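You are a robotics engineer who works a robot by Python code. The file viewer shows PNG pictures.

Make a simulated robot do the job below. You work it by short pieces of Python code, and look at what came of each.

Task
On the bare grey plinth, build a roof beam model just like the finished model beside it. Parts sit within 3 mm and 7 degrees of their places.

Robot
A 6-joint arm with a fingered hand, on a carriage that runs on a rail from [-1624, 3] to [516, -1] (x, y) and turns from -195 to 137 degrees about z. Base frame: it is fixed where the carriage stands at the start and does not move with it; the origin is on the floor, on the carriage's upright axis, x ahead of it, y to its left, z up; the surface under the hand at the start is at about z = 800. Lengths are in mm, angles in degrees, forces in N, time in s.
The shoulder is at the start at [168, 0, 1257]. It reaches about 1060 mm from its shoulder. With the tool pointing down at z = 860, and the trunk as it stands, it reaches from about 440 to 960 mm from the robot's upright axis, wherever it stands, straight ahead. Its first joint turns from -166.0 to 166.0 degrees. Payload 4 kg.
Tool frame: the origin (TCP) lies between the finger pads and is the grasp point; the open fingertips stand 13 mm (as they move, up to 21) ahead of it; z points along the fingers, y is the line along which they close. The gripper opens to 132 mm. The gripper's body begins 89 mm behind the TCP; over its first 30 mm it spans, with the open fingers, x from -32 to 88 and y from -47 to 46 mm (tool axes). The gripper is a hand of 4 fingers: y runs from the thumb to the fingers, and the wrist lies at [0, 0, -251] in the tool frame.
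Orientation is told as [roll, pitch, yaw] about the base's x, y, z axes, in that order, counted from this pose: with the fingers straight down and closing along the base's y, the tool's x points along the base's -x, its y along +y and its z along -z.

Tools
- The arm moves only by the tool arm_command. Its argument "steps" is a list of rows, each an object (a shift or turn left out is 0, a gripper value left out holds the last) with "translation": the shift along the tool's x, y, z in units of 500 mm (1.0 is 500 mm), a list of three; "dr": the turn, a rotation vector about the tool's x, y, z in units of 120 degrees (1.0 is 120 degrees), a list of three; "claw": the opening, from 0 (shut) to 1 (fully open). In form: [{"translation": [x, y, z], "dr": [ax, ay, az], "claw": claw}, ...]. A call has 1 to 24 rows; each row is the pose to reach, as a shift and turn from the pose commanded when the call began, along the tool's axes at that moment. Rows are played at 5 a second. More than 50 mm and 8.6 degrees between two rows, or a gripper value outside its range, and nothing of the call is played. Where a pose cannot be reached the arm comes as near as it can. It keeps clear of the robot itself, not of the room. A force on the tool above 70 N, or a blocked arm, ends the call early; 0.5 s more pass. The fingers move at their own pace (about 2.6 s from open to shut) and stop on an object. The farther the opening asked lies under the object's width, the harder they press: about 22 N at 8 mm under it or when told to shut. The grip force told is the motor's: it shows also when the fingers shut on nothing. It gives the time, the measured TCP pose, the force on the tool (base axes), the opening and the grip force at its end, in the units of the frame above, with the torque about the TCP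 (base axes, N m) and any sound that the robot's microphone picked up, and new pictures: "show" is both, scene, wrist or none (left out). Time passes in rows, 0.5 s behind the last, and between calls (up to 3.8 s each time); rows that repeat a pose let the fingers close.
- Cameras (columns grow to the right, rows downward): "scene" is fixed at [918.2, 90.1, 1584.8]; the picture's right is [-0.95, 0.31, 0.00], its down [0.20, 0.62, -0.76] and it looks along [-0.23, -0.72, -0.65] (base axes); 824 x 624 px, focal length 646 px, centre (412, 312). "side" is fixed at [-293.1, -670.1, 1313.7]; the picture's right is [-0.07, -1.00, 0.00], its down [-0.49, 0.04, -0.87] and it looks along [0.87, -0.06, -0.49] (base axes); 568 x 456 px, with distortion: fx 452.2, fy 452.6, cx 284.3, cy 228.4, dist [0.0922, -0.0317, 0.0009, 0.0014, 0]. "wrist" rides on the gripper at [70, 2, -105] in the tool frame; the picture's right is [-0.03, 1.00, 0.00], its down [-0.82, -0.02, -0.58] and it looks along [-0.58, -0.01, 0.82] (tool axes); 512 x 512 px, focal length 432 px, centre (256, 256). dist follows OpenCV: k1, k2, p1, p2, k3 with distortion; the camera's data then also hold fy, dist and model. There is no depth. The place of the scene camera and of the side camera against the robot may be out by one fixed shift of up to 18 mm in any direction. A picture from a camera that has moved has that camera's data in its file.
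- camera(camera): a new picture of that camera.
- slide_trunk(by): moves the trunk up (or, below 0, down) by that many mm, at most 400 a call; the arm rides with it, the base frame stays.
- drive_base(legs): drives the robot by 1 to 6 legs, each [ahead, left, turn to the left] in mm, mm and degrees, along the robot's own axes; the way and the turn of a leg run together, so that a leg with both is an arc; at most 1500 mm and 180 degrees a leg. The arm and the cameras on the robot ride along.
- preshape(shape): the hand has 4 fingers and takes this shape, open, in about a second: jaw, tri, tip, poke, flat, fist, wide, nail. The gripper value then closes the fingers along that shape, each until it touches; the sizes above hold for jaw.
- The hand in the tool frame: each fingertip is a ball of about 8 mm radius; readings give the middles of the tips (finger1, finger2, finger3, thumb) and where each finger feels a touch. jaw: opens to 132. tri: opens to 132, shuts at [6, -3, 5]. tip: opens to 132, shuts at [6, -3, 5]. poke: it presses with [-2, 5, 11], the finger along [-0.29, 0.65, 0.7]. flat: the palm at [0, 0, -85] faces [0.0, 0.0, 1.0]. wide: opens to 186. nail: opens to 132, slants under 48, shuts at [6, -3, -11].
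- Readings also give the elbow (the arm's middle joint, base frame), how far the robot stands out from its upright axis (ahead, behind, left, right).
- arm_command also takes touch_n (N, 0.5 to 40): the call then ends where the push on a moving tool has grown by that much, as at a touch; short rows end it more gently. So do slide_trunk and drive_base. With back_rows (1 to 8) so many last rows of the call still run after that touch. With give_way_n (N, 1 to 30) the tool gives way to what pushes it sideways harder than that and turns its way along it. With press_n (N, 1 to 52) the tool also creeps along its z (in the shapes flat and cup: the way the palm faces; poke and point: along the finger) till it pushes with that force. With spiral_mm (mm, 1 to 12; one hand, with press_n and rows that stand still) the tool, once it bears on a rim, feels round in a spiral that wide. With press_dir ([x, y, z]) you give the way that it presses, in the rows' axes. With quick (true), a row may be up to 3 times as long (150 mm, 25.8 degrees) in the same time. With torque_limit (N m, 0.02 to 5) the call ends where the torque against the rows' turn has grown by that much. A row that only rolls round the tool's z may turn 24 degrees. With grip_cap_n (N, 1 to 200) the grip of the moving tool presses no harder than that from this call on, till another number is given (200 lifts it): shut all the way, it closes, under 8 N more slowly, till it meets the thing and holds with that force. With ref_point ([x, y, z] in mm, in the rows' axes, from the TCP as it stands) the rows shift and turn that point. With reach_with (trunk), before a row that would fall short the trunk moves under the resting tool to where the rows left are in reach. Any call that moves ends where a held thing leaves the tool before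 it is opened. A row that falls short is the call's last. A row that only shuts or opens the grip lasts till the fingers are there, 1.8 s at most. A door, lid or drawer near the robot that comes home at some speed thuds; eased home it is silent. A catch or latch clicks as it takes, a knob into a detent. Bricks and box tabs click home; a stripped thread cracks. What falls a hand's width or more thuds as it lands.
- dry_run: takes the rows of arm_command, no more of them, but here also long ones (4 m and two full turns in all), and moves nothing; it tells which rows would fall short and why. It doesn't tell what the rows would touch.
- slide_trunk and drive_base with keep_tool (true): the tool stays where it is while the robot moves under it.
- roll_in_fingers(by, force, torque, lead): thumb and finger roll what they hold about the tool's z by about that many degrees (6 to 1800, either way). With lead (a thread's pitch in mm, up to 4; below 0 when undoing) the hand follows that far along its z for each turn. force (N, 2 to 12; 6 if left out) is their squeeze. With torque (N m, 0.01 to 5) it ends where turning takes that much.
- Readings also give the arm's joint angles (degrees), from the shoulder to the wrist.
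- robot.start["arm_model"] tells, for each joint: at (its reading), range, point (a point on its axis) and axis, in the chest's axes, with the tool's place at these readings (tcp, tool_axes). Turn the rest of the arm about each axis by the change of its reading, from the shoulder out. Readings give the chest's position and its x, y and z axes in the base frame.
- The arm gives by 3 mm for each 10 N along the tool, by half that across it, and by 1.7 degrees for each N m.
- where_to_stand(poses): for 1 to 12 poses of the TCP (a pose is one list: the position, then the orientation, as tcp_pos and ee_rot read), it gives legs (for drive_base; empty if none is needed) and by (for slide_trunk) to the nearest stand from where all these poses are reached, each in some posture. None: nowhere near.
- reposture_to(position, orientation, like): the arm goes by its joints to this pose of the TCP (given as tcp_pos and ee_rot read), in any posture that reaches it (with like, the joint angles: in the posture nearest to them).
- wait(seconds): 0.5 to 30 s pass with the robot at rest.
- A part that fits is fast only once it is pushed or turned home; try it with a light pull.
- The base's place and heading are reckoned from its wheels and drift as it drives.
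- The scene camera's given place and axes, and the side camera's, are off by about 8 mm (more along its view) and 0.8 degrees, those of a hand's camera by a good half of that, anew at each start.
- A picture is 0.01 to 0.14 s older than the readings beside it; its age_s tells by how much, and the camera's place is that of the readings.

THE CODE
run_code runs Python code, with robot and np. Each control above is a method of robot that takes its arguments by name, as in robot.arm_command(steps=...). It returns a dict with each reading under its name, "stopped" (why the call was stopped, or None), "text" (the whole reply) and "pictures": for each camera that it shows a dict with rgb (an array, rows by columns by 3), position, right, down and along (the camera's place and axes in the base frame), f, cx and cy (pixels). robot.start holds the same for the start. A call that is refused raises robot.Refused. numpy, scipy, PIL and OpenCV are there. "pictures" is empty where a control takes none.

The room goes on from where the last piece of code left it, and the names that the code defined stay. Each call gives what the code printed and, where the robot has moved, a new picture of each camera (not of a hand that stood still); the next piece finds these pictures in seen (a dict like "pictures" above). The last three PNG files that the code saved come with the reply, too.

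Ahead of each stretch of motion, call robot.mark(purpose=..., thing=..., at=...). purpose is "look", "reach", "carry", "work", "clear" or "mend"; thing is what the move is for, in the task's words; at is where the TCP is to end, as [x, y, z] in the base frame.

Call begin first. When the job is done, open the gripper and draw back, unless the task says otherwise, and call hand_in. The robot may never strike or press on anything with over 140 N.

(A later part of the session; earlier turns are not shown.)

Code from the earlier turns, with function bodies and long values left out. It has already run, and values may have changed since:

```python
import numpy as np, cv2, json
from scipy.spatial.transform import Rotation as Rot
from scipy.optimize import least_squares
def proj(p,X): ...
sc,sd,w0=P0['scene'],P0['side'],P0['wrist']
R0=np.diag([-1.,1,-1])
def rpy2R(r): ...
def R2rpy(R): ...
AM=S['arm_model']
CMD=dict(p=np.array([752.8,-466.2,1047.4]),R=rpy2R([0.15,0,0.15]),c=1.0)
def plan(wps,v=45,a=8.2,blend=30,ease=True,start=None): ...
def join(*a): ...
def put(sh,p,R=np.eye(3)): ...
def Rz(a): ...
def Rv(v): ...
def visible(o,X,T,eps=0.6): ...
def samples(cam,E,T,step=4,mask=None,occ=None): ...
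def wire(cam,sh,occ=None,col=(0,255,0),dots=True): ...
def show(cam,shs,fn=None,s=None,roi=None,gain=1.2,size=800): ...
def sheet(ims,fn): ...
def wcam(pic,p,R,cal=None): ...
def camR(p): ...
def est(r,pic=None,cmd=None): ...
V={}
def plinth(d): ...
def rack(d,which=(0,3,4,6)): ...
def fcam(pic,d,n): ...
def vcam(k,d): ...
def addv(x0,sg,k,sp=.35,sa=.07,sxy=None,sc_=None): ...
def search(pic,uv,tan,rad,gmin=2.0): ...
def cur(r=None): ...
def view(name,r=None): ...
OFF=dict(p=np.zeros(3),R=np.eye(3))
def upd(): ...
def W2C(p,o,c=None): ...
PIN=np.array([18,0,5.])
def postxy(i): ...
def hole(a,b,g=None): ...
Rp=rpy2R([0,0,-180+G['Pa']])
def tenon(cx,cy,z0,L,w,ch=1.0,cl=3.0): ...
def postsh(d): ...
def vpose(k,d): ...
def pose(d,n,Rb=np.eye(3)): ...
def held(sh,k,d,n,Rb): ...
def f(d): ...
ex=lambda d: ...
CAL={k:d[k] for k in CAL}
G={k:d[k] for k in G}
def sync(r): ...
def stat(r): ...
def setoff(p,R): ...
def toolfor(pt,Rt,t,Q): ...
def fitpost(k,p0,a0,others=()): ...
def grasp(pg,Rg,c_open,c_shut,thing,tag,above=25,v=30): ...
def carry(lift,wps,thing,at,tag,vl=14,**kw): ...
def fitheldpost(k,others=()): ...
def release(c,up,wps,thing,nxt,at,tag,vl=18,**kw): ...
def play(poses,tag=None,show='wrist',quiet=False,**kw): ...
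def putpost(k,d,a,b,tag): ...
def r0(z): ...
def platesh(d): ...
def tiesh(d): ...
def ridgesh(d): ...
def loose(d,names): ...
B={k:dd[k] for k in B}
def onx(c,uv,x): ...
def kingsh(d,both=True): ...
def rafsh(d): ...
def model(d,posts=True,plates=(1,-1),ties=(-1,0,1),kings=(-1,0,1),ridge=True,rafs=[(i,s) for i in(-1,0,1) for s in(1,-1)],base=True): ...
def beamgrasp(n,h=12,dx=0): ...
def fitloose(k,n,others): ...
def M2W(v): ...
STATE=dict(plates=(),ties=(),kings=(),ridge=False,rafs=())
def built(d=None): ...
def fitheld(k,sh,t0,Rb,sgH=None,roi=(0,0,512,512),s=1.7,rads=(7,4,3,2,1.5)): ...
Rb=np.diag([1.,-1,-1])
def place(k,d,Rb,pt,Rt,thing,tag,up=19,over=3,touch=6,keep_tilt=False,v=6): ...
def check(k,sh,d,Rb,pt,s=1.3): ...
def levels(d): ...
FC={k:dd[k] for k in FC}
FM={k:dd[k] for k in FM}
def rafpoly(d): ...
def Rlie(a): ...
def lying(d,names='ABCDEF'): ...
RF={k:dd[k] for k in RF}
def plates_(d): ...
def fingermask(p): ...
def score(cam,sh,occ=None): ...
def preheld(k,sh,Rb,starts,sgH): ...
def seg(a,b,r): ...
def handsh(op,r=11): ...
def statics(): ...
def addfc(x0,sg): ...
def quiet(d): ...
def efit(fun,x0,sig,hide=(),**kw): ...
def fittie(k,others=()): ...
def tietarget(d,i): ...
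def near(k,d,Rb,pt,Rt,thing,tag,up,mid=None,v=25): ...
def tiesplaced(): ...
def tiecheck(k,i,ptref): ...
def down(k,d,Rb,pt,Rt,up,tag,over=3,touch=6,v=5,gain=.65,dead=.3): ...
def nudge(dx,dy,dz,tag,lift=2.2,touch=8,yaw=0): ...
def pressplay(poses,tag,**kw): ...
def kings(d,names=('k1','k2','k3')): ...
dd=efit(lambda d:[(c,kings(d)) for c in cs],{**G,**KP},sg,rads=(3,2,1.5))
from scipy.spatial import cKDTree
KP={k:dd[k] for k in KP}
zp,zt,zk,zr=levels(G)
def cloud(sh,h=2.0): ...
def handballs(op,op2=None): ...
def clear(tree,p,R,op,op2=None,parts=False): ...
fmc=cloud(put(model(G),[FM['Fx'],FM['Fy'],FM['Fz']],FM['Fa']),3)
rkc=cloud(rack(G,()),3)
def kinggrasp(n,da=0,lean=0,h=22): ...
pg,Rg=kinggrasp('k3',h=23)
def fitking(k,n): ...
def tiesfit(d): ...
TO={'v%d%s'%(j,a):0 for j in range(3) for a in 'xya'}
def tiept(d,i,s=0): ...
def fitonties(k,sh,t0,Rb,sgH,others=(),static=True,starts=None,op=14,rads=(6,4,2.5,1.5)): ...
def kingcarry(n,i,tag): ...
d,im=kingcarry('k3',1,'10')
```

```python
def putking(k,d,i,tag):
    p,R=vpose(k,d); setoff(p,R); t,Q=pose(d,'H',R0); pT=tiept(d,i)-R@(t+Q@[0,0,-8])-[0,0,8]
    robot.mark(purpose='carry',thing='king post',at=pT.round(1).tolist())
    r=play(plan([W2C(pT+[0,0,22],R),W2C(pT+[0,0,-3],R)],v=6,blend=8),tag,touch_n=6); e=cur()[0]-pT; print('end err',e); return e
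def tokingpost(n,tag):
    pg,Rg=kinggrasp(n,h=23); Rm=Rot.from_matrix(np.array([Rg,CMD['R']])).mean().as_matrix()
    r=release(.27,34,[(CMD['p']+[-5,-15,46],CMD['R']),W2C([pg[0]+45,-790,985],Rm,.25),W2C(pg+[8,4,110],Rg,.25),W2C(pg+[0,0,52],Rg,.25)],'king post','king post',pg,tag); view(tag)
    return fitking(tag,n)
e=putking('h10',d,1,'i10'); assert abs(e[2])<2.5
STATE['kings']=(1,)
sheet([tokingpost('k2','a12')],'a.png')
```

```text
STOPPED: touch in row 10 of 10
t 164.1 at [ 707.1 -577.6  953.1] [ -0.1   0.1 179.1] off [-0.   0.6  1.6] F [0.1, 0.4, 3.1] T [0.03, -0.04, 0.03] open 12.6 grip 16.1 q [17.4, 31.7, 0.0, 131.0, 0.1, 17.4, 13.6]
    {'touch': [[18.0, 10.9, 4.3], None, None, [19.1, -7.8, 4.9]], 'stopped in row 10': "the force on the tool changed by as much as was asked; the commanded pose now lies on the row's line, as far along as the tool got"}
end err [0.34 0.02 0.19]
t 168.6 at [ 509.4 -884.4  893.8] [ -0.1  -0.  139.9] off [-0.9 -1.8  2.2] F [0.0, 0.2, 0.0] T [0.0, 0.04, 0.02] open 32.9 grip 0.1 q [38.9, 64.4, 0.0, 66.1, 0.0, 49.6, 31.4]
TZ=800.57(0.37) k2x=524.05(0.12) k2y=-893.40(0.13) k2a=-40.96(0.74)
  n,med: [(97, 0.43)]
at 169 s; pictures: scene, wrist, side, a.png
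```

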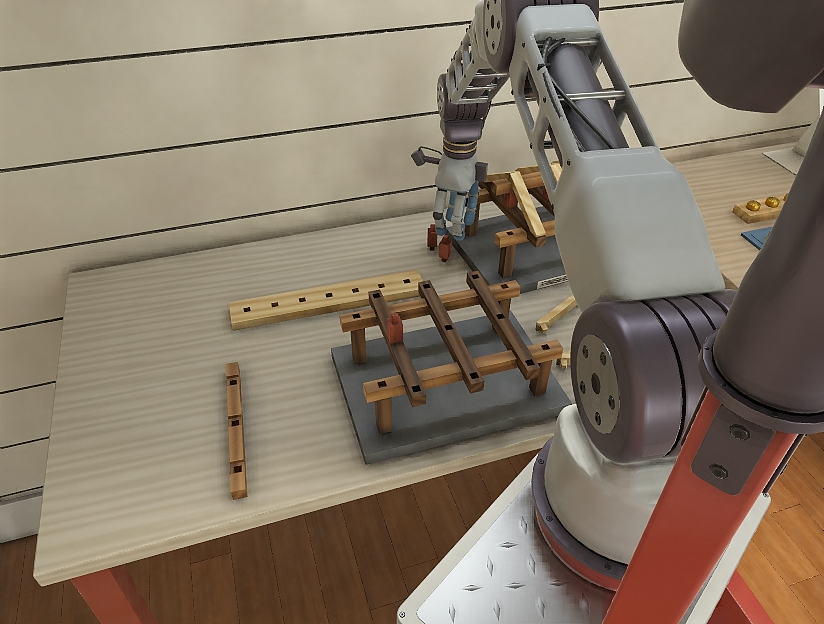

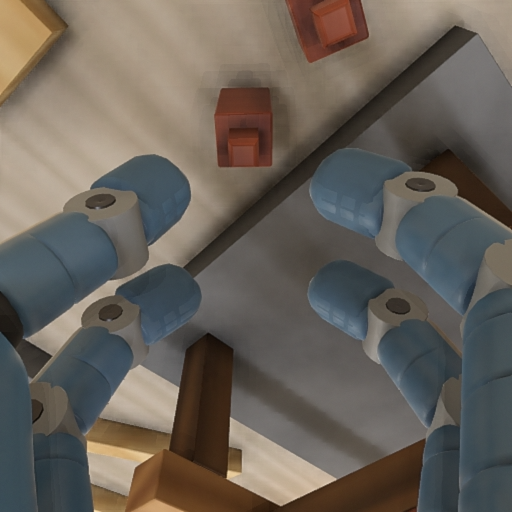

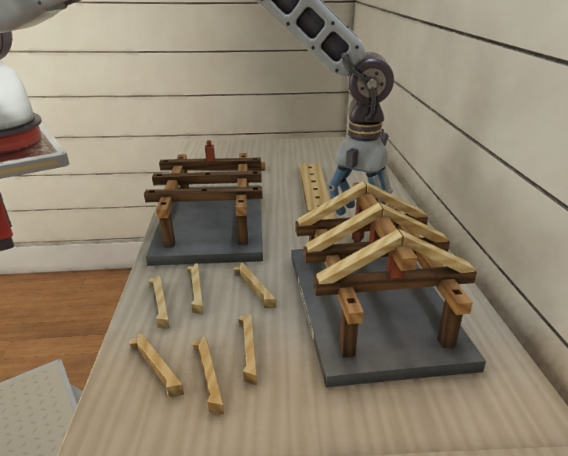

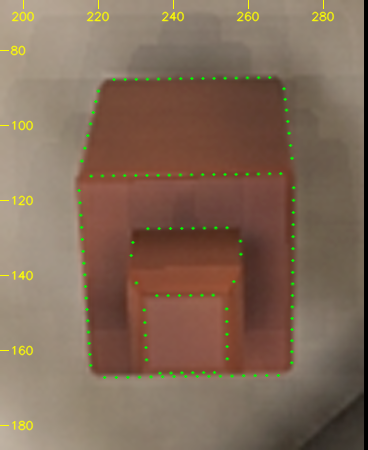

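```python
d,im=kingcarry('k2',0,'11'); sheet([im[:520]],'a.png')
```

```text
t 170.8 at [ 511.7 -880.   841.5] [ -0.    0.  139.1] off [ 0.4 -0.1  2.3] F [-0.3, -0.2, 0.5] T [-0.02, 0.01, -0.01] open 12.6 grip 19.3 q [38.8, 68.9, 0.0, 65.5, 0.0, 45.7, 32.3]
    {'touch': [[18.3, 10.4, 5.0], None, None, [18.5, -8.9, 5.1]]}
t 174.0 at [ 601.5 -574.7  976.8] [  0.1  -0.1 179.3] off [ 1.1  0.3 -1. ] F [-0.1, -0.6, 0.3] T [-0.03, -0.03, 0.01] open 12.0 grip 14.9 q [32.4, 27.5, 0.0, 133.2, -0.5, 19.1, -1.0]
    {'touch': [[18.4, 10.6, 5.0], None, None, [19.1, -8.9, 5.0]]}
v0x=0.25(0.14) v0y=-0.11(0.42) v0a=-0.00(0.09) v1x=0.28(0.10) v1y=0.11(0.17) v1a=0.04(0.09) v2x=-0.19(0.28) v2y=-0.14(0.46) v2a=-0.08(0.16) Hx=18.58(0.18) Hy=1.41(0.16) Hz=28.28(0.46) Ha=-1.03(0.26) Hb=0.26(0.28) Hc=0.22(0.62) 
  n,med: [(558, 0.27), (612, 0.15), (353, 0.25)]
  view corr [-1.28 -0.47  0.06]
at 174 s; pictures: scene, wrist, side, a.png
```

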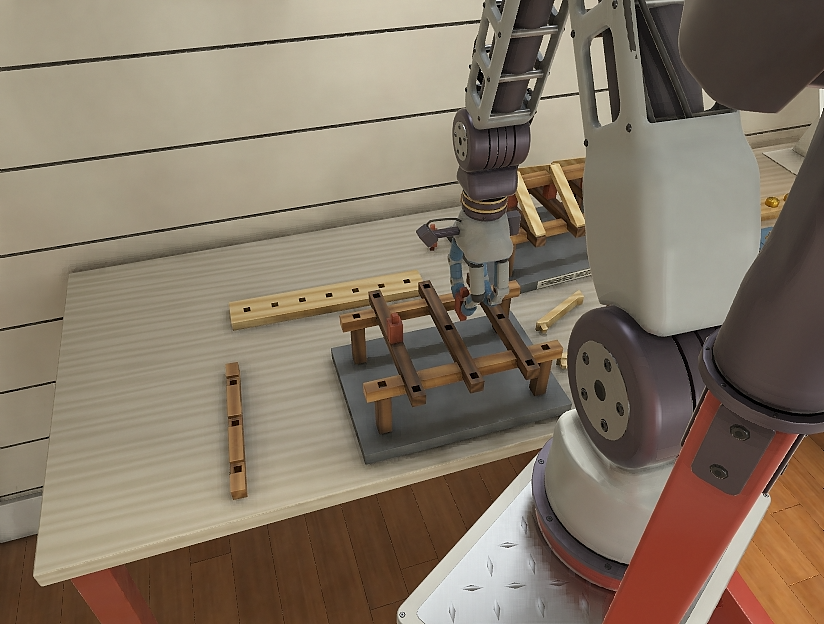

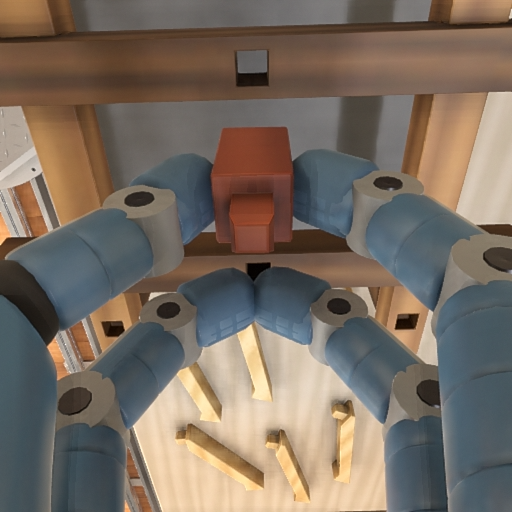

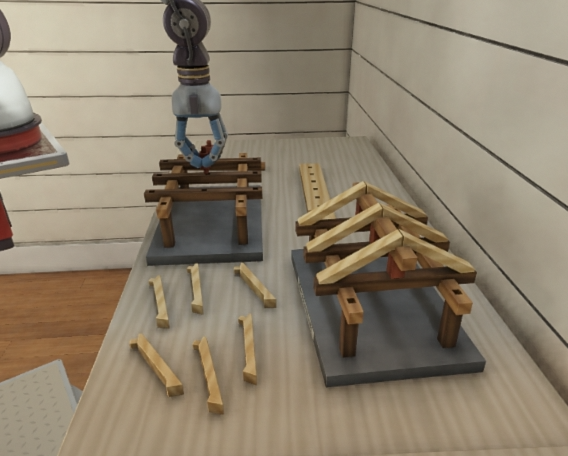

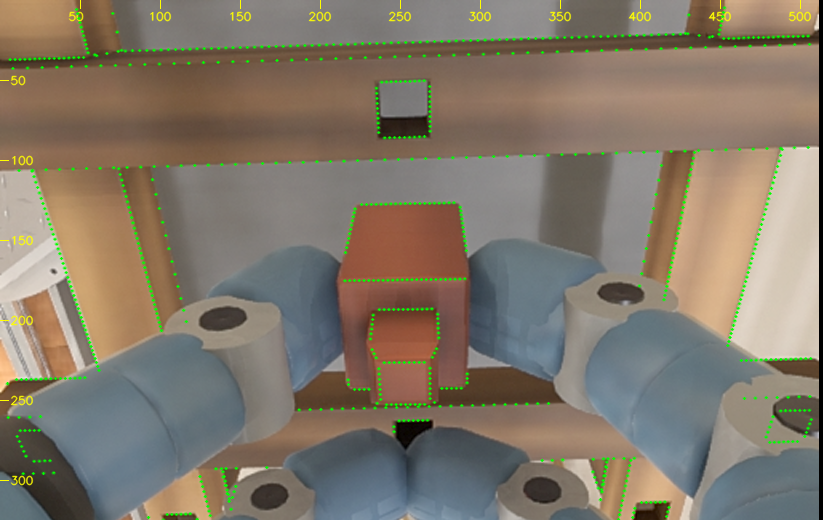

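```python
e=putking('h11',d,0,'i11'); assert abs(e[2])<2.5
STATE['kings']=(1,0)
sheet([tokingpost('k1','a13')],'a.png')
```

```text
t 176.2 at [ 621.3 -576.   952.2] [  0.1  -0.1 179.2] off [-0.3 -1.2  1. ] F [0.9, -0.9, 2.7] T [0.03, -0.04, 0.02] open 12.1 grip 14.8 q [29.5, 31.0, 0.0, 133.1, -0.4, 15.8, 1.9]
    {'touch': [[18.3, 11.6, 4.4], None, None, [19.0, -9.3, 5.2]]}
end err [-0.06 -1.02 -1.06]
t 180.7 at [ 517.  -934.1  897.6] [  0.1  -0.2 161.5] off [-0.8 -1.3  3.3] F [-0.1, -0.1, -0.5] T [-0.01, -0.02, 0.02] open 33.4 grip 0.1 q [37.7, 71.9, 0.0, 48.7, -0.3, 59.4, 11.2]
TZ=800.53(0.37) k1x=535.07(0.13) k1y=-938.12(0.10) k1a=-18.96(0.70)
  n,med: [(97, 0.25)]
at 181 s; pictures: scene, wrist, side, a.png
```

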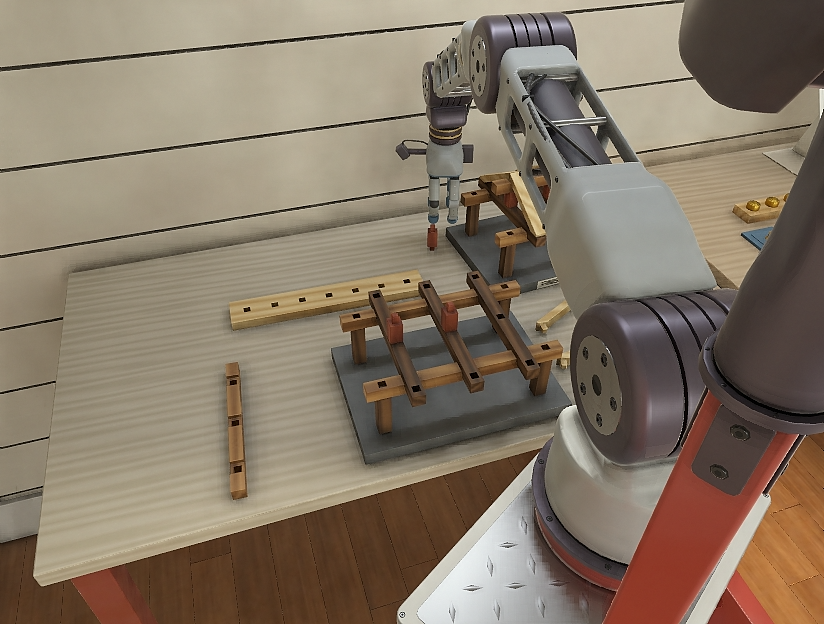

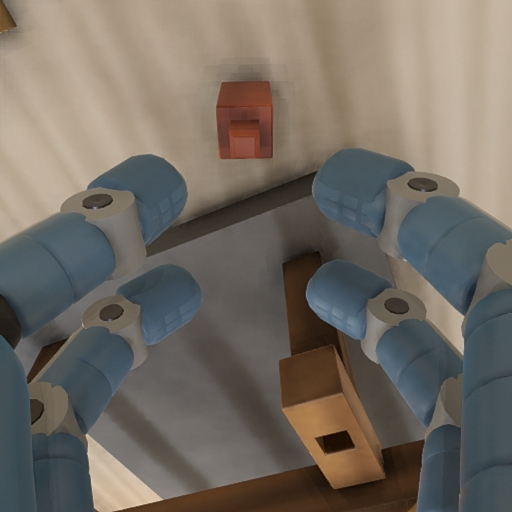

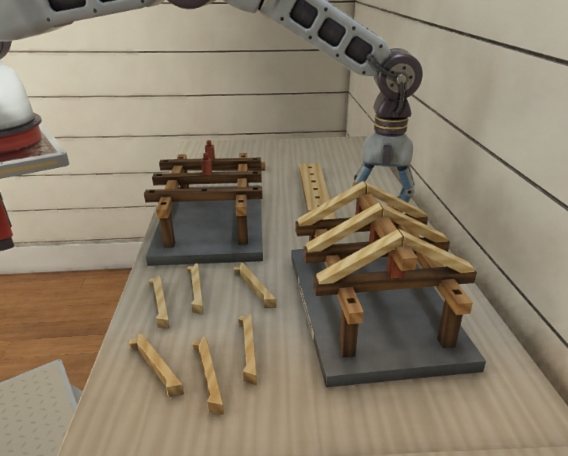

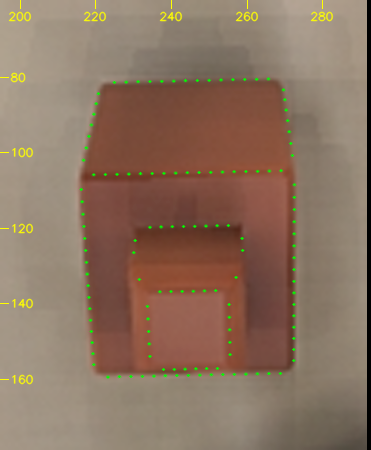

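```python
d,im=kingcarry('k1',-1,'12'); sheet([im[:520]],'a.png')
```

```text
t 183.2 at [ 519.5 -932.5  838.8] [  0.    0.3 160.9] off [ 0.7 -1.5  0.8] F [-0.2, 0.6, -0.5] T [-0.01, 0.02, 0.07] open 12.9 grip 17.4 q [37.7, 77.2, 0.0, 46.7, 0.3, 56.0, 11.4]
    {'touch': [[18.5, 10.6, 5.1], None, None, [18.6, -9.4, 4.8]]}
t 186.7 at [ 515.7 -574.7  976.6] [ -0.1   0.4 179.2] off [ 0.3 -0.3 -0.1] F [0.7, -0.3, -0.2] T [0.0, 0.02, -0.01] open 12.0 grip 15.1 q [44.9, 28.4, 0.0, 131.0, 1.0, 20.8, -14.8]
    {'touch': [[17.8, 11.0, 5.1], None, None, [19.2, -10.0, 5.0]]}
v0x=0.30(0.09) v0y=0.14(0.15) v0a=-0.02(0.09) v1x=0.23(0.28) v1y=0.04(0.45) v1a=0.01(0.16) v2x=-0.16(0.28) v2y=-0.08(0.45) v2a=-0.08(0.16) Hx=16.10(0.21) Hy=0.39(0.19) Hz=26.82(0.52) Ha=-0.16(0.29) Hb=-0.27(0.31) Hc=0.26(0.71) 
  n,med: [(532, 0.21), (663, 0.13), (301, 0.24)]
  view corr [-0.69  0.16  0.14]
at 187 s; pictures: scene, wrist, side, a.png
```

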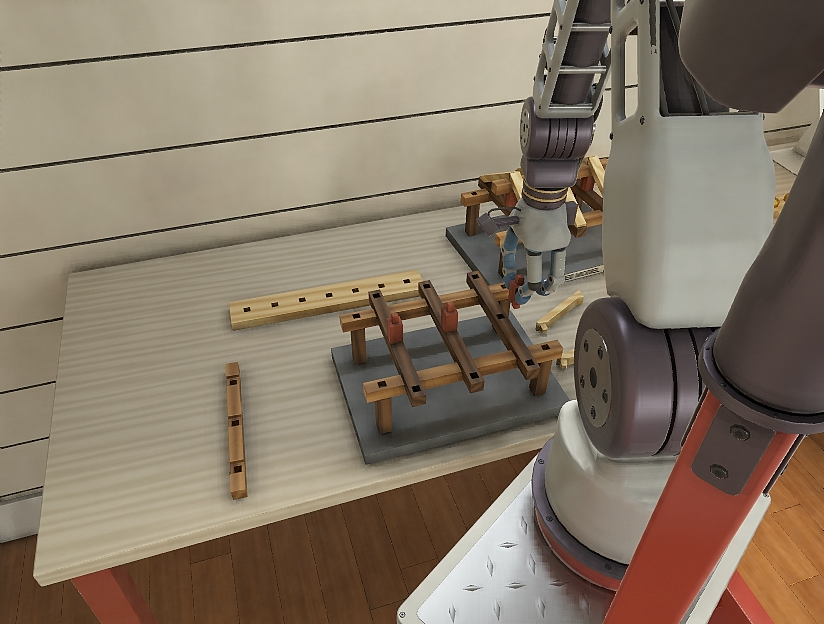

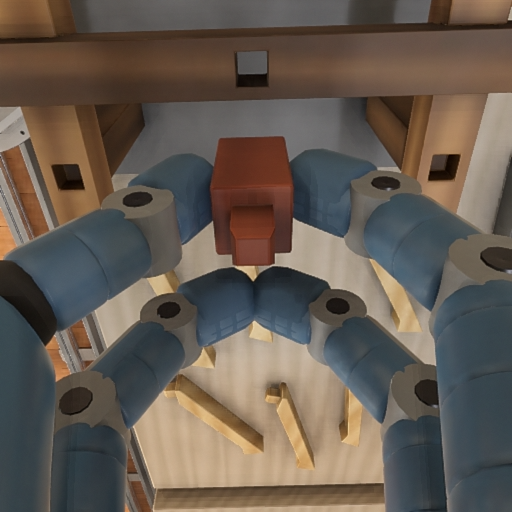

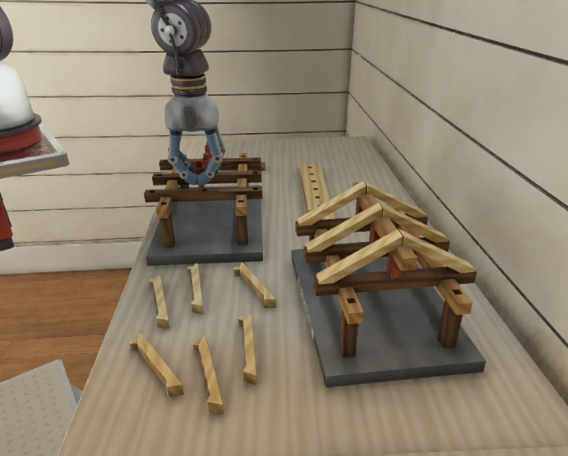

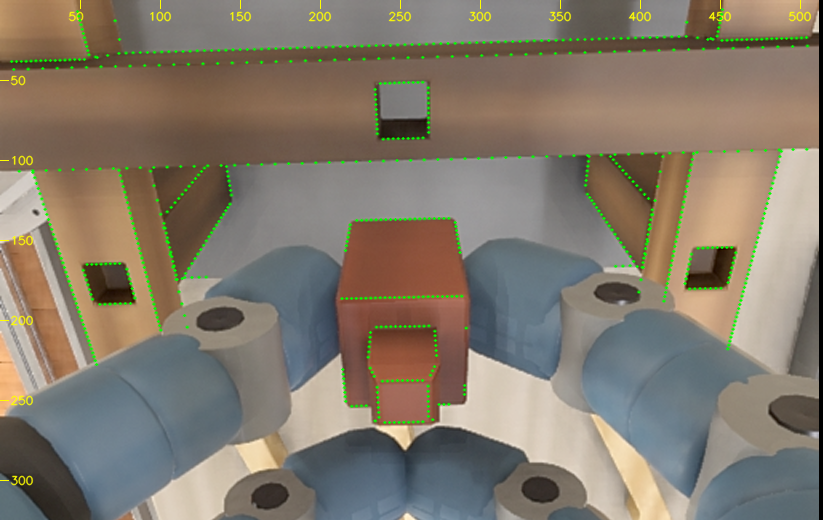

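```python
e=putking('h12',d,-1,'i12'); assert abs(e[2])<2.5
STATE['kings']=(-1,0,1)
pg,Rg=beamgrasp('rr',10.5)
r=release(.27,36,[(CMD['p']+[10,0,58],CMD['R']),W2C([800,-580,1008],[0,0,-125],.25),W2C(pg+[-25,0,110],Rg,.24),W2C(pg+[0,0,52],Rg,.24)],'king post','ridge beam',pg,'a14',blend=40); view('a14')
dp,im=fitloose('a14','rr',[]); sheet([im[::2,::2]],'a.png')
```

```text
t 189.2 at [ 538.8 -575.2  950.1] [ -0.1   0.5 179.2] off [-0.  -0.2  1.5] F [0.5, 0.5, 2.9] T [0.0, -0.06, 0.0] open 12.0 grip 15.3 q [41.7, 31.9, 0.0, 131.7, 1.4, 16.6, -12.0]
    {'touch': [[17.5, 10.3, 5.5], None, None, [19.4, -8.6, 4.9]]}
end err [ 0.3  -0.06 -1.52]
t 194.2 at [ 975.6 -587.1  866.6] [ -0.3  -0.2 -94.8] off [ 0.1  0.3 -1.4] F [0.2, 0.2, -0.4] T [-0.01, 0.01, -0.01] open 31.4 grip 0.0 q [-11.4, 51.1, 0.0, 105.4, -0.8, 23.6, -42.9]
TZ=800.42(0.28) rrx=974.62(0.07) rry=-587.99(0.20) rra=85.43(0.07)
  n,med: [(287, 0.28)]
at 194 s; pictures: scene, wrist, side, a.png
```

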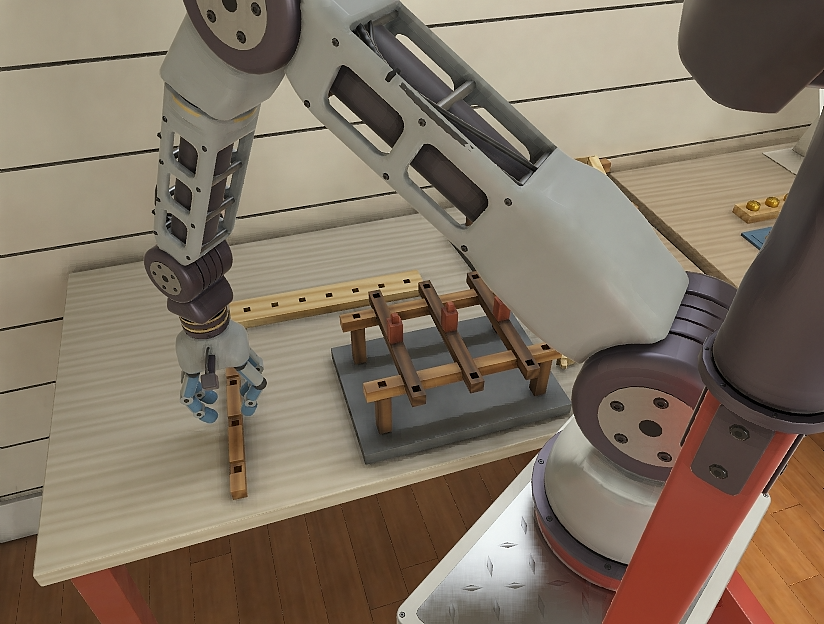

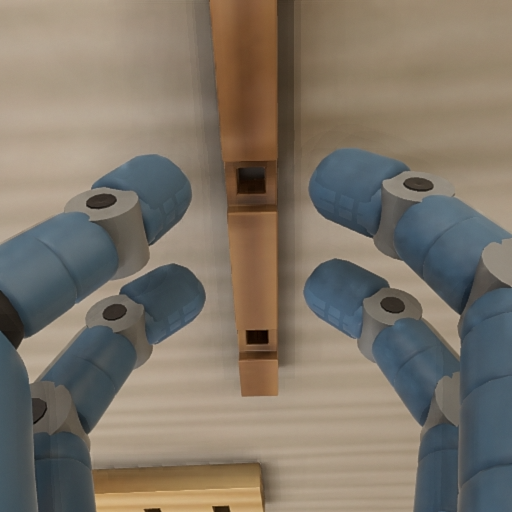

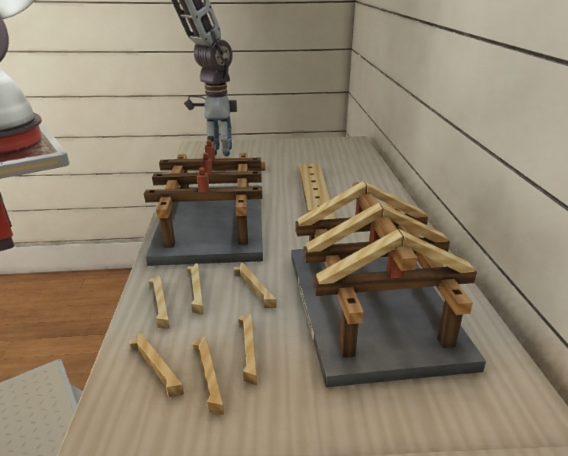

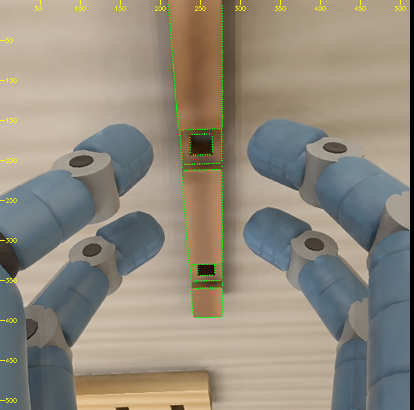

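```python
for k in ('rrx','rry','rra'): B[k]=dp[k]
upd(); pg,Rg=beamgrasp('rr',12.5)
r=grasp(pg,Rg,.23,.04,'ridge beam','g13'); assert all(r['touch'])
pp=M2W([0,0,zr+17.5])
r=carry(24,[(CMD['p']+[-8,0,110],Rz(-8)@CMD['R']),W2C([915,-592,1005],[0,0,-135]),W2C(pp+[110,-22,40],Rp),W2C(pp+[22,-22,29],Rp)],'ridge beam',pp,'h13',blend=50); view('h13')
d,im=fitonties('h13',ridgesh(G),[0,0,17.5],Rb,dict(Hx=2,Hy=2,Hz=1,Ha=1,Hb=2,Hc=2),starts=[(0,0,17.5,0,b,.4) for b in(-1.5,0,1.5)]); sheet([im],'a.png')
```

```text
t 196.3 at [ 974.  -587.7  819.4] [ -0.1   0.3 -94.3] off [-0.6  0.5 -0. ] F [1.0, -0.1, -0.4] T [-0.01, 0.02, 0.03] open 15.5 grip 21.7 q [-11.0, 56.8, 0.0, 103.3, 0.4, 20.1, -44.9]
    {'touch': [[17.8, 9.7, 4.9], [-18.2, 10.1, 5.2], [-19.0, -10.0, 5.2], [19.0, -10.3, 4.7]]}
t 200.1 at [ 662.2 -599.1 1008.4] [ -0.2   0.3 179.8] off [0.7 0.1 1.2] F [-0.2, 0.4, -0.3] T [0.05, 0.0, 0.02] open 15.5 grip 22.3 q [24.2, 25.2, 0.0, 128.2, 0.6, 26.7, 5.8]
    {'touch': [[18.2, 9.5, 4.9], [-18.1, 9.7, 5.7], [-18.2, -10.0, 4.3], [18.8, -9.5, 5.2]]}
v0x=0.32(0.20) v0y=-0.05(0.43) v0a=-0.06(0.12) v1x=0.25(0.14) v1y=-0.11(0.17) v1a=0.03(0.07) v2x=-0.06(0.17) v2y=-0.07(0.48) v2a=-0.03(0.11) Hx=0.11(0.22) Hy=-0.11(0.16) Hz=18.25(0.24) Ha=-0.35(0.55) Hb=-0.33(0.09) Hc=0.82(0.05) 
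  n,med: [(692, 0.25), (705, 0.14), (380, 0.23)]
  view corr [-0.31 -0.18  0.6 ]
at 200 s; pictures: scene, wrist, side, a.png
```

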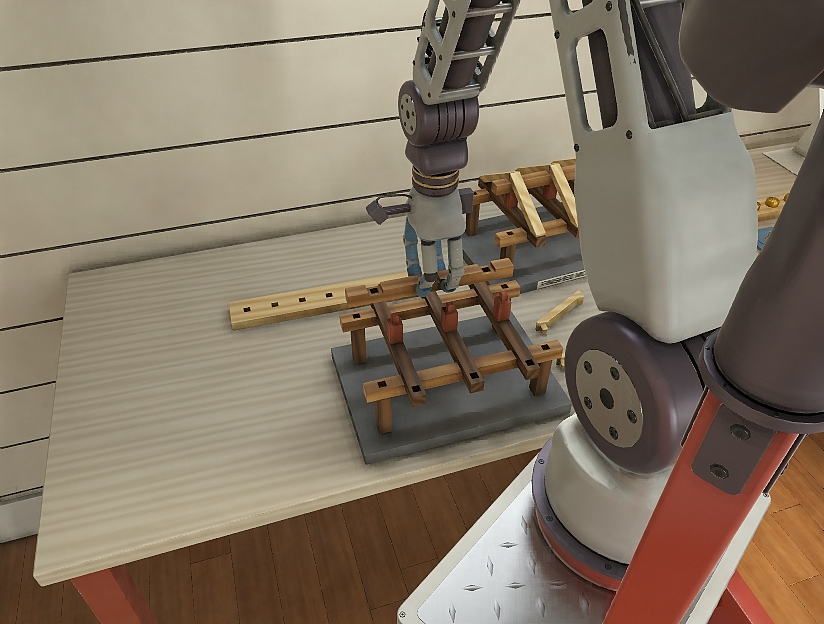

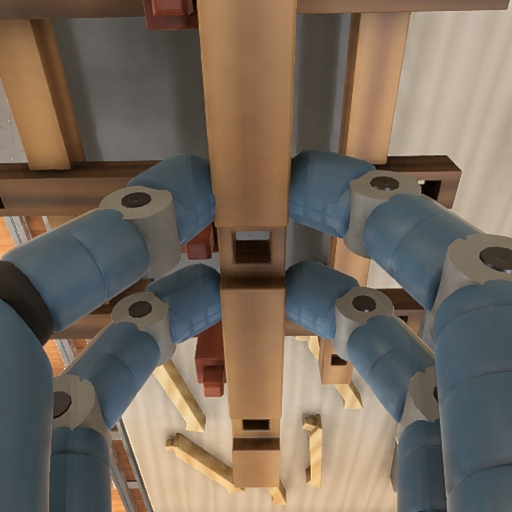

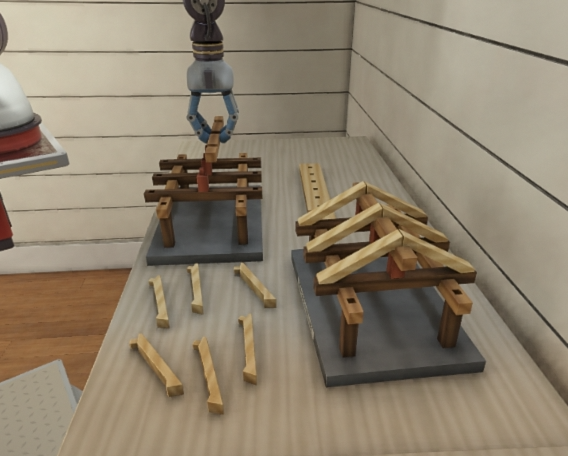

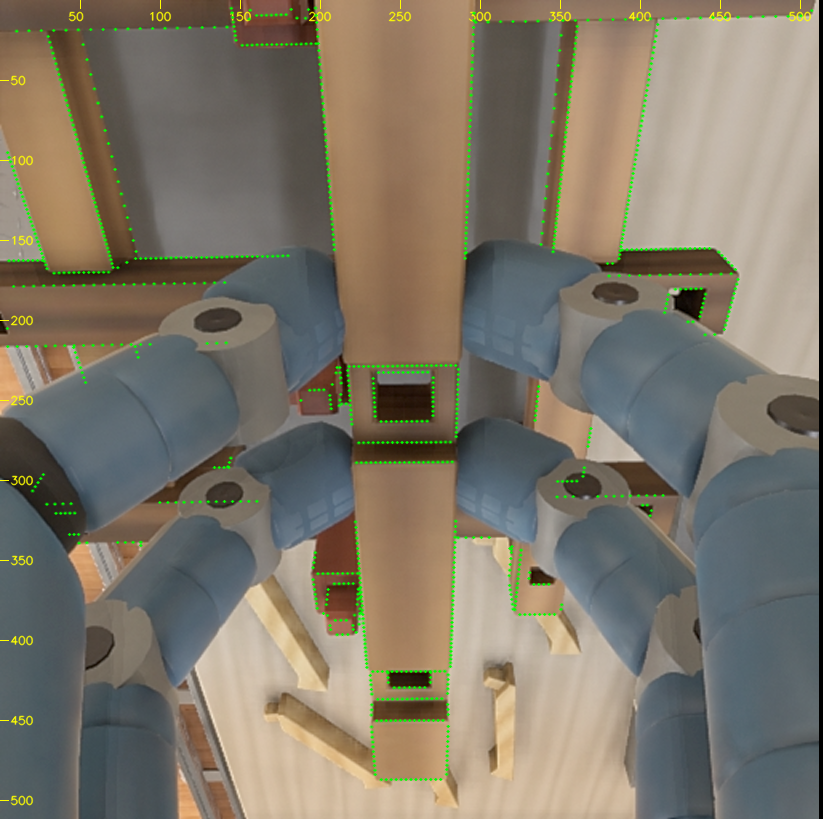

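```python
c=vcam('h13',d); oc=held(ridgesh(G),'h13',d,'H',Rb)[1]; ks_=kingsh(G,False)
x0={'k%d%s'%(j,a):0 for j in range(3) for a in 'xya'}
fn=lambda q:[(c,join(*[put(ks_,M2W([(j-1)*85+q['k%dx'%j],q['k%dy'%j],zk]),G['Pa']+q['k%da'%j]) for j in range(3)]),oc)]
q=efit(fn,x0,{k:(2 if k[-1]=='a' else .7) for k in x0},rads=(3,2,1.5))
mx=np.mean([q['k%dx'%j] for j in range(3)]); my=np.mean([q['k%dy'%j] for j in range(3)]); ma=np.degrees((q['k2y']-q['k0y'])/170); print(mx,my,ma)
d['Ha']=0
e=place('h13',d,Rb,M2W([mx,my,zr]),Rz(G['Pa']+ma*.7),'ridge beam','i13',up=18,touch=7)
view('i13'); d2,im=fitonties('i13',ridgesh(G),[d['Hx'],d['Hy'],d['Hz']],Rb,dict(Hx=2,Hy=2,Hz=1,Ha=1,Hb=2,Hc=2))
p,R=vpose('i13',d2); t,Q=pose(d2,'H',Rb); print('ridge vs place',p+R@t-M2W([0,0,zr]),Rot.from_matrix(R@Q).as_euler('xyz',degrees=True))
```

```text
k0x=-0.07(0.26) k0y=0.31(0.15) k0a=0.13(1.25) k1x=-0.06(0.33) k1y=0.12(0.21) k1a=0.13(1.86) k2x=-0.30(0.11) k2y=0.01(0.17) k2a=-0.13(1.13)
  n,med: [(85, 0.33)]
-0.1455407330543917 0.146811990764618 -0.09928842696095973
target [ 639.22 -576.95  977.51] [  0.     0.33 179.98]
STOPPED: touch in row 11 of 11
t 203.3 at [ 638.8 -578.4  977. ] [  0.2   0.  179.8] off [-0.  -1.5  1.8] F [1.4, 1.0, 1.7] T [0.02, -0.02, 0.01] open 16.2 grip 21.7 q [27.0, 27.7, 0.0, 132.6, 0.0, 19.5, 3.4]
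    {'touch': [[17.6, 10.5, 5.1], [-17.9, 9.5, 5.3], [-17.9, -10.3, 3.6], [18.9, -9.8, 3.5]], 'stopped in row 11': "the force on the tool changed by as much as was asked; the commanded pose now lies on the row's line, as far along as the tool got"}
end err [-0.38 -1.48 -0.48]
v0x=-0.06(0.20) v0y=-0.02(0.40) v0a=-0.02(0.13) v1x=-0.03(0.12) v1y=-0.25(0.28) v1a=0.03(0.07) v2x=-0.13(0.29) v2y=-0.12(0.48) v2a=-0.06(0.17) Hx=0.54(0.21) Hy=-0.08(0.17) Hz=17.99(0.24) Ha=-0.10(0.56) Hb=-0.11(0.10) Hc=0.60(0.05) 
  n,med: [(599, 0.21), (618, 0.16), (359, 0.25)]
  view corr [-0.28  0.29  0.38]
ridge vs place [-0.45 -1.13  0.15] [-0.29  0.02 -0.78]
at 203 s; pictures: scene, wrist, side
```

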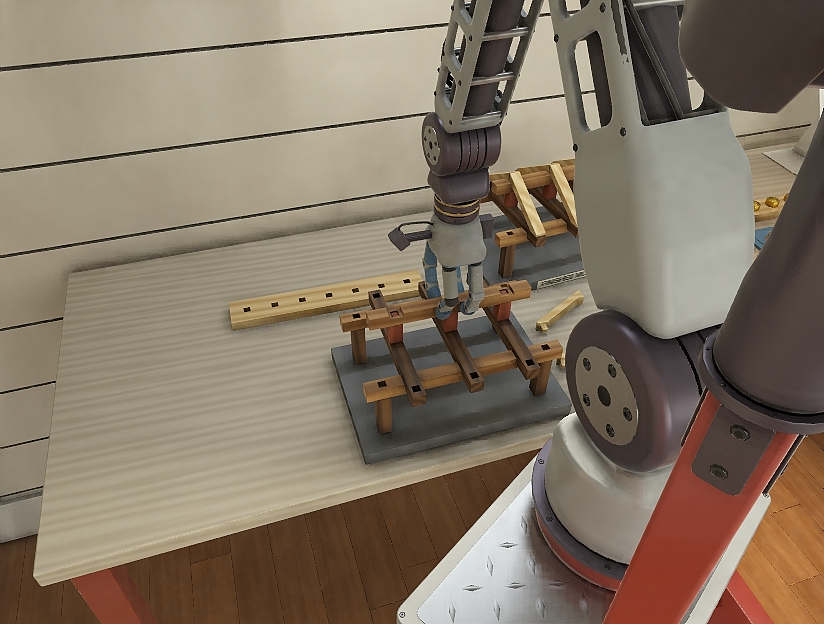

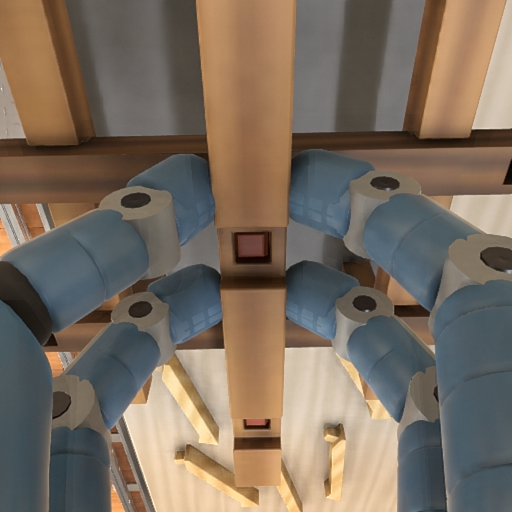

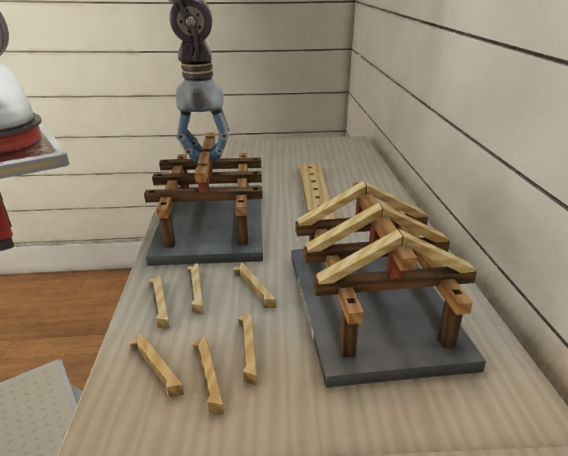

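```python
STATE['ridge']=True
cS,cD=fcam(sc,FC,'S'),fcam(sd,FC,'D')
def corner(ch,a,b,z): return np.array(ch)+Rz(-60)@[a,b,0]+[0,0,z]
ch1,ch2=[647.3,-234.3,1115.4],[617.6,-181.1,1211.9]
def rr(v):
    a,b,z,c=v
    return np.r_[proj(cS,corner(ch2,a,b,z))[0]-(397,614),proj(cS,corner(ch1,a,b,z))[0]-(354,620),proj(cD,corner(ch2,a,-b,z))[0]-(68,156),proj(cD,corner(ch1,a,-b,z))[0]-(112,194),proj(cS,corner(ch1,-c,-b,z))[0]-(687,511)]
s_=least_squares(rr,[120,150,-270,120]); print('platform',s_.x,s_.fun)
AX=[np.array(a,float)/max(np.linalg.norm(a),1e-9) for a in AM['axis']]; PT_=[np.array(a,float) for a in AM['point']]; JI=[0,1,3,4,5,6]
LO=np.array([AM['range'][i][0] for i in JI]); HI=np.array([AM['range'][i][1] for i in JI]); AT=np.array([AM['at'][i] for i in JI])
def fk6(q):
    R=np.eye(3); t=np.zeros(3); ax=[];pt=[]
    for j,i in enumerate(JI):
        ax.append(R@AX[i]); pt.append(R@PT_[i]+t); Ri=Rot.from_rotvec(AX[i]*np.radians(q[j]-AT[j])).as_matrix(); t=R@(PT_[i]-Ri@PT_[i])+t; R=R@Ri
    return R@np.array(AM['tcp'])+t,R@np.array(AM['tool_axes']).T,np.array(ax),np.array(pt)
def chest(x,th,z): 
    r=-40+np.sqrt(331**2-(z-1000)**2); return np.array([x,0,z])+Rz(th)@[r,0,0],Rz(th)
def ik(p,R,ch,q0):
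    pc=ch[1].T@(p-ch[0]); Rc=ch[1].T@R; q=np.array(q0,float)
    for it in range(60):
        pp_,RR,ax,pt=fk6(q); e=np.r_[pc-pp_,Rot.from_matrix(Rc@RR.T).as_rotvec()*250]
        if np.linalg.norm(e)<.05: break
        J=np.vstack([np.cross(ax,pp_-pt).T,ax.T*250]); dq=np.degrees(J.T@np.linalg.solve(J@J.T+25*np.eye(6),e)); q=q+dq*min(1,15/np.abs(dq).max())
    return q,np.linalg.norm(e)
# rafter frames
SL=30.2; Ld=np.array([np.cos(np.radians(SL)),0,np.sin(np.radians(SL))]); Nd=np.array([-Ld[2],0,Ld[0]]); Td=np.array([0,1.,0])
def rpt(l,n,t=0): return np.array([G['f1'],0,0])+l*Ld+n*Nd+t*Td
LG=62
Q1=np.c_[-Ld,np.cross(Td,-Ld),Td]          # tool axes in the rafter frame, first grip (from its side)
Q2=np.c_[-Ld,np.cross(-Nd,-Ld),-Nd]        # second grip (from its back)
def liepose(n): return np.array([RF[n+'_x'],RF[n+'_y'],G['TZ']+G['rw']/2]),Rlie(RF[n+'_a'])
def grip1(P,h=1.5): return P[0]+P[1]@rpt(LG,7,-h-5),P[1]@Q1
def grip2(P,h=1.0): return P[0]+P[1]@rpt(LG,7+h+5),P[1]@Q2
def bridge(xc=42.5,y=104):
    tilt=np.degrees(np.arctan(5.1/95)); R=Rz(G['Pa']+180)@Rv([0,SL-tilt,0])
    return M2W([xc+52.5,y,zk])-R@rpt(LG-52.5,0),R
def seat(i,s): return M2W([i*85,s*104,zk]),Rz(G['Pa']-90*s)
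for nm,P in (('pickA',grip1(liepose('A'))),('bridge1',grip1(bridge())),('bridge2',grip2(bridge())),('far3',grip2(seat(1,-1))),('near1',grip2(seat(-1,1)))): print(nm,P[0],R2rpy(P[1]),P[1][:,2])
b_=bridge(); print('head corner',b_[0]+b_[1]@[G['rl'],0,G['sh']]-M2W([0,104,zk]))
```

```text
platform [  99.06  195.46 -228.24  104.49] [ 11.73  -6.68  12.55 -10.2   10.69  20.95  11.15  21.46  15.24 -25.84]
pickA [ 337.41 -510.82  816.5 ] [   0.      0.   -164.91] [ 0.  0. -1.]
bridge1 [ 684.02 -467.08  934.77] [ 90.    -3.07 179.23] [-0.01 -1.    0.  ]
bridge2 [ 684.26 -473.58  940.76] [  0.    -3.07 179.23] [-0.05  0.   -1.  ]
far3 [ 723.94 -625.39  967.39] [ -0.   -30.2   89.23] [ 0.01  0.5  -0.86]
near1 [ 555.23 -528.59  967.39] [  0.   -30.2  -90.77] [-0.01 -0.5  -0.86]
head corner [-0.5   0.01 -0.01]
at 203 s; pictures: none, as the robot has not moved
```

```python
def PL(P): return np.r_[P[0],R2rpy(P[1])].round(1).tolist()
def swing(P,a):
    "turn the tool from the first grip (a=0) to the second (a=1) about the rafter's long axis"
    c=P[0]+P[1]@rpt(LG,7); R=Rot.from_rotvec(Rot.from_matrix(P[1]@Q2@(P[1]@Q1).T).as_rotvec()*a).as_matrix()@P[1]@Q1
    return c-R[:,2]*6.3,R
keyp=[grip1(liepose(n)) for n in 'DEF']+[grip1(bridge()),swing(bridge(),.5),grip2(bridge()),grip2(seat(1,-1)),grip2(seat(-1,-1)),grip2(seat(-1,1)),grip2(seat(1,1))]
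print(robot.where_to_stand(poses=[PL(P) for P in keyp])['text'])
keyp[3:5]=[grip1(bridge(-42.5)),swing(bridge(-42.5),.5)]
print(robot.where_to_stand(poses=[PL(P) for P in keyp])['text'])
def interp(A,B_,n):
    rv=Rot.from_matrix(A[1].T@B_[1]).as_rotvec(); return [(A[0]+(B_[0]-A[0])*t,A[1]@Rot.from_rotvec(rv*t).as_matrix()) for t in np.linspace(0,1,n+1)[1:]]
def up(P,z,y=0,x=0): return (P[0]+[x,y,z],P[1])
def test(ch,xc=42.5,vb=False):
    out={}; P=grip1(liepose('E')); az=np.degrees(np.arctan2(*(ch[1].T@(P[0]-ch[0]))[1::-1])); q,e=ik(*P,ch,[-az,50,90,0,40,0])
    seq=[('pickE',P),('upE',up(P,140)),('brup',up(grip1(bridge(xc)),25,20)),('br1',grip1(bridge(xc))),('br2',grip2(bridge(xc))),('far3',grip2(seat(1,-1))),('far1',grip2(seat(-1,-1))),('br2b',grip2(bridge(xc))),('near1',grip2(seat(-1,1))),('near3',grip2(seat(1,1)))]
    qs=[];me=0
    for (n0,A),(n1,B_) in zip(seq[:-1],seq[1:]):
        for P in interp(A,B_,8): q,e=ik(*P,ch,q); qs.append(q); me=max(me,e)
        if vb: print(' ',n1,q.round(0),round(e,1),'wrist in chest',(ch[1].T@(P[0]-251*P[1][:,2]-ch[0])).round(0))
    qs=np.array(qs); return me,np.minimum(qs-LO,HI-qs).min(0).round(0),np.abs(np.diff(qs,axis=0)).max(0).round(0)
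for st in ((200,-30,1257),(250,-45,1257),(300,-60,1257),(250,-60,1212),(350,-90,1257),(300,-90,1212),(280,-60,1212)):
    print(st,chest(*st)[0],test(chest(*st)))
```

```text
legs: [[-145.1, -247.7, 0.0]]
by: 0.0
legs: [[-145.1, -247.7, 0.0]]
by: 0.0
(200, -30, 1257) [ 346.01  -84.3  1257.  ] (np.float64(0.04956921940409234), array([  85.,   40.,   -1., -211.,   20., -142.]), array([ 18.,   8.,  15., 137.,  23., 129.]))
(250, -45, 1257) [ 369.21 -119.21 1257.  ] (np.float64(0.046178363163507506), array([  96.,   39.,   -7., -211.,   20., -139.]), array([ 21.,  10.,  15., 118.,  25., 112.]))
(300, -60, 1257) [ 384.3  -146.01 1257.  ] (np.float64(0.03935552815240926), array([ 109.,   39.,  -11., -211.,   20., -137.]), array([24., 11., 15., 99., 28., 93.]))
(250, -60, 1212) [ 357.1 -185.5 1212. ] (np.float64(0.045152192375775), array([ 106.,   46.,  -18., -213.,   24., -134.]), array([ 28.,  12.,  15., 108.,  28., 100.]))
(350, -90, 1257) [ 350.  -168.6 1257. ] (np.float64(0.044287099651900926), array([  79.,   40.,  -12., -213.,   23., -133.]), array([ 25.,  11.,  14., 107.,  27., 101.]))
(300, -90, 1212) [ 300.  -214.2 1212. ] (np.float64(0.045381533233148016), array([  71.,   47.,  -17., -215.,   25., -142.]), array([ 26.,  10.,  14., 117.,  26., 110.]))
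(280, -60, 1212) [ 387.1 -185.5 1212. ] (np.float64(0.040547846783620306), array([ 106.,   45.,  -19., -212.,   21., -134.]), array([ 30.,  13.,  15., 107.,  31., 101.]))
at 203 s; pictures: scene, wrist, side
```

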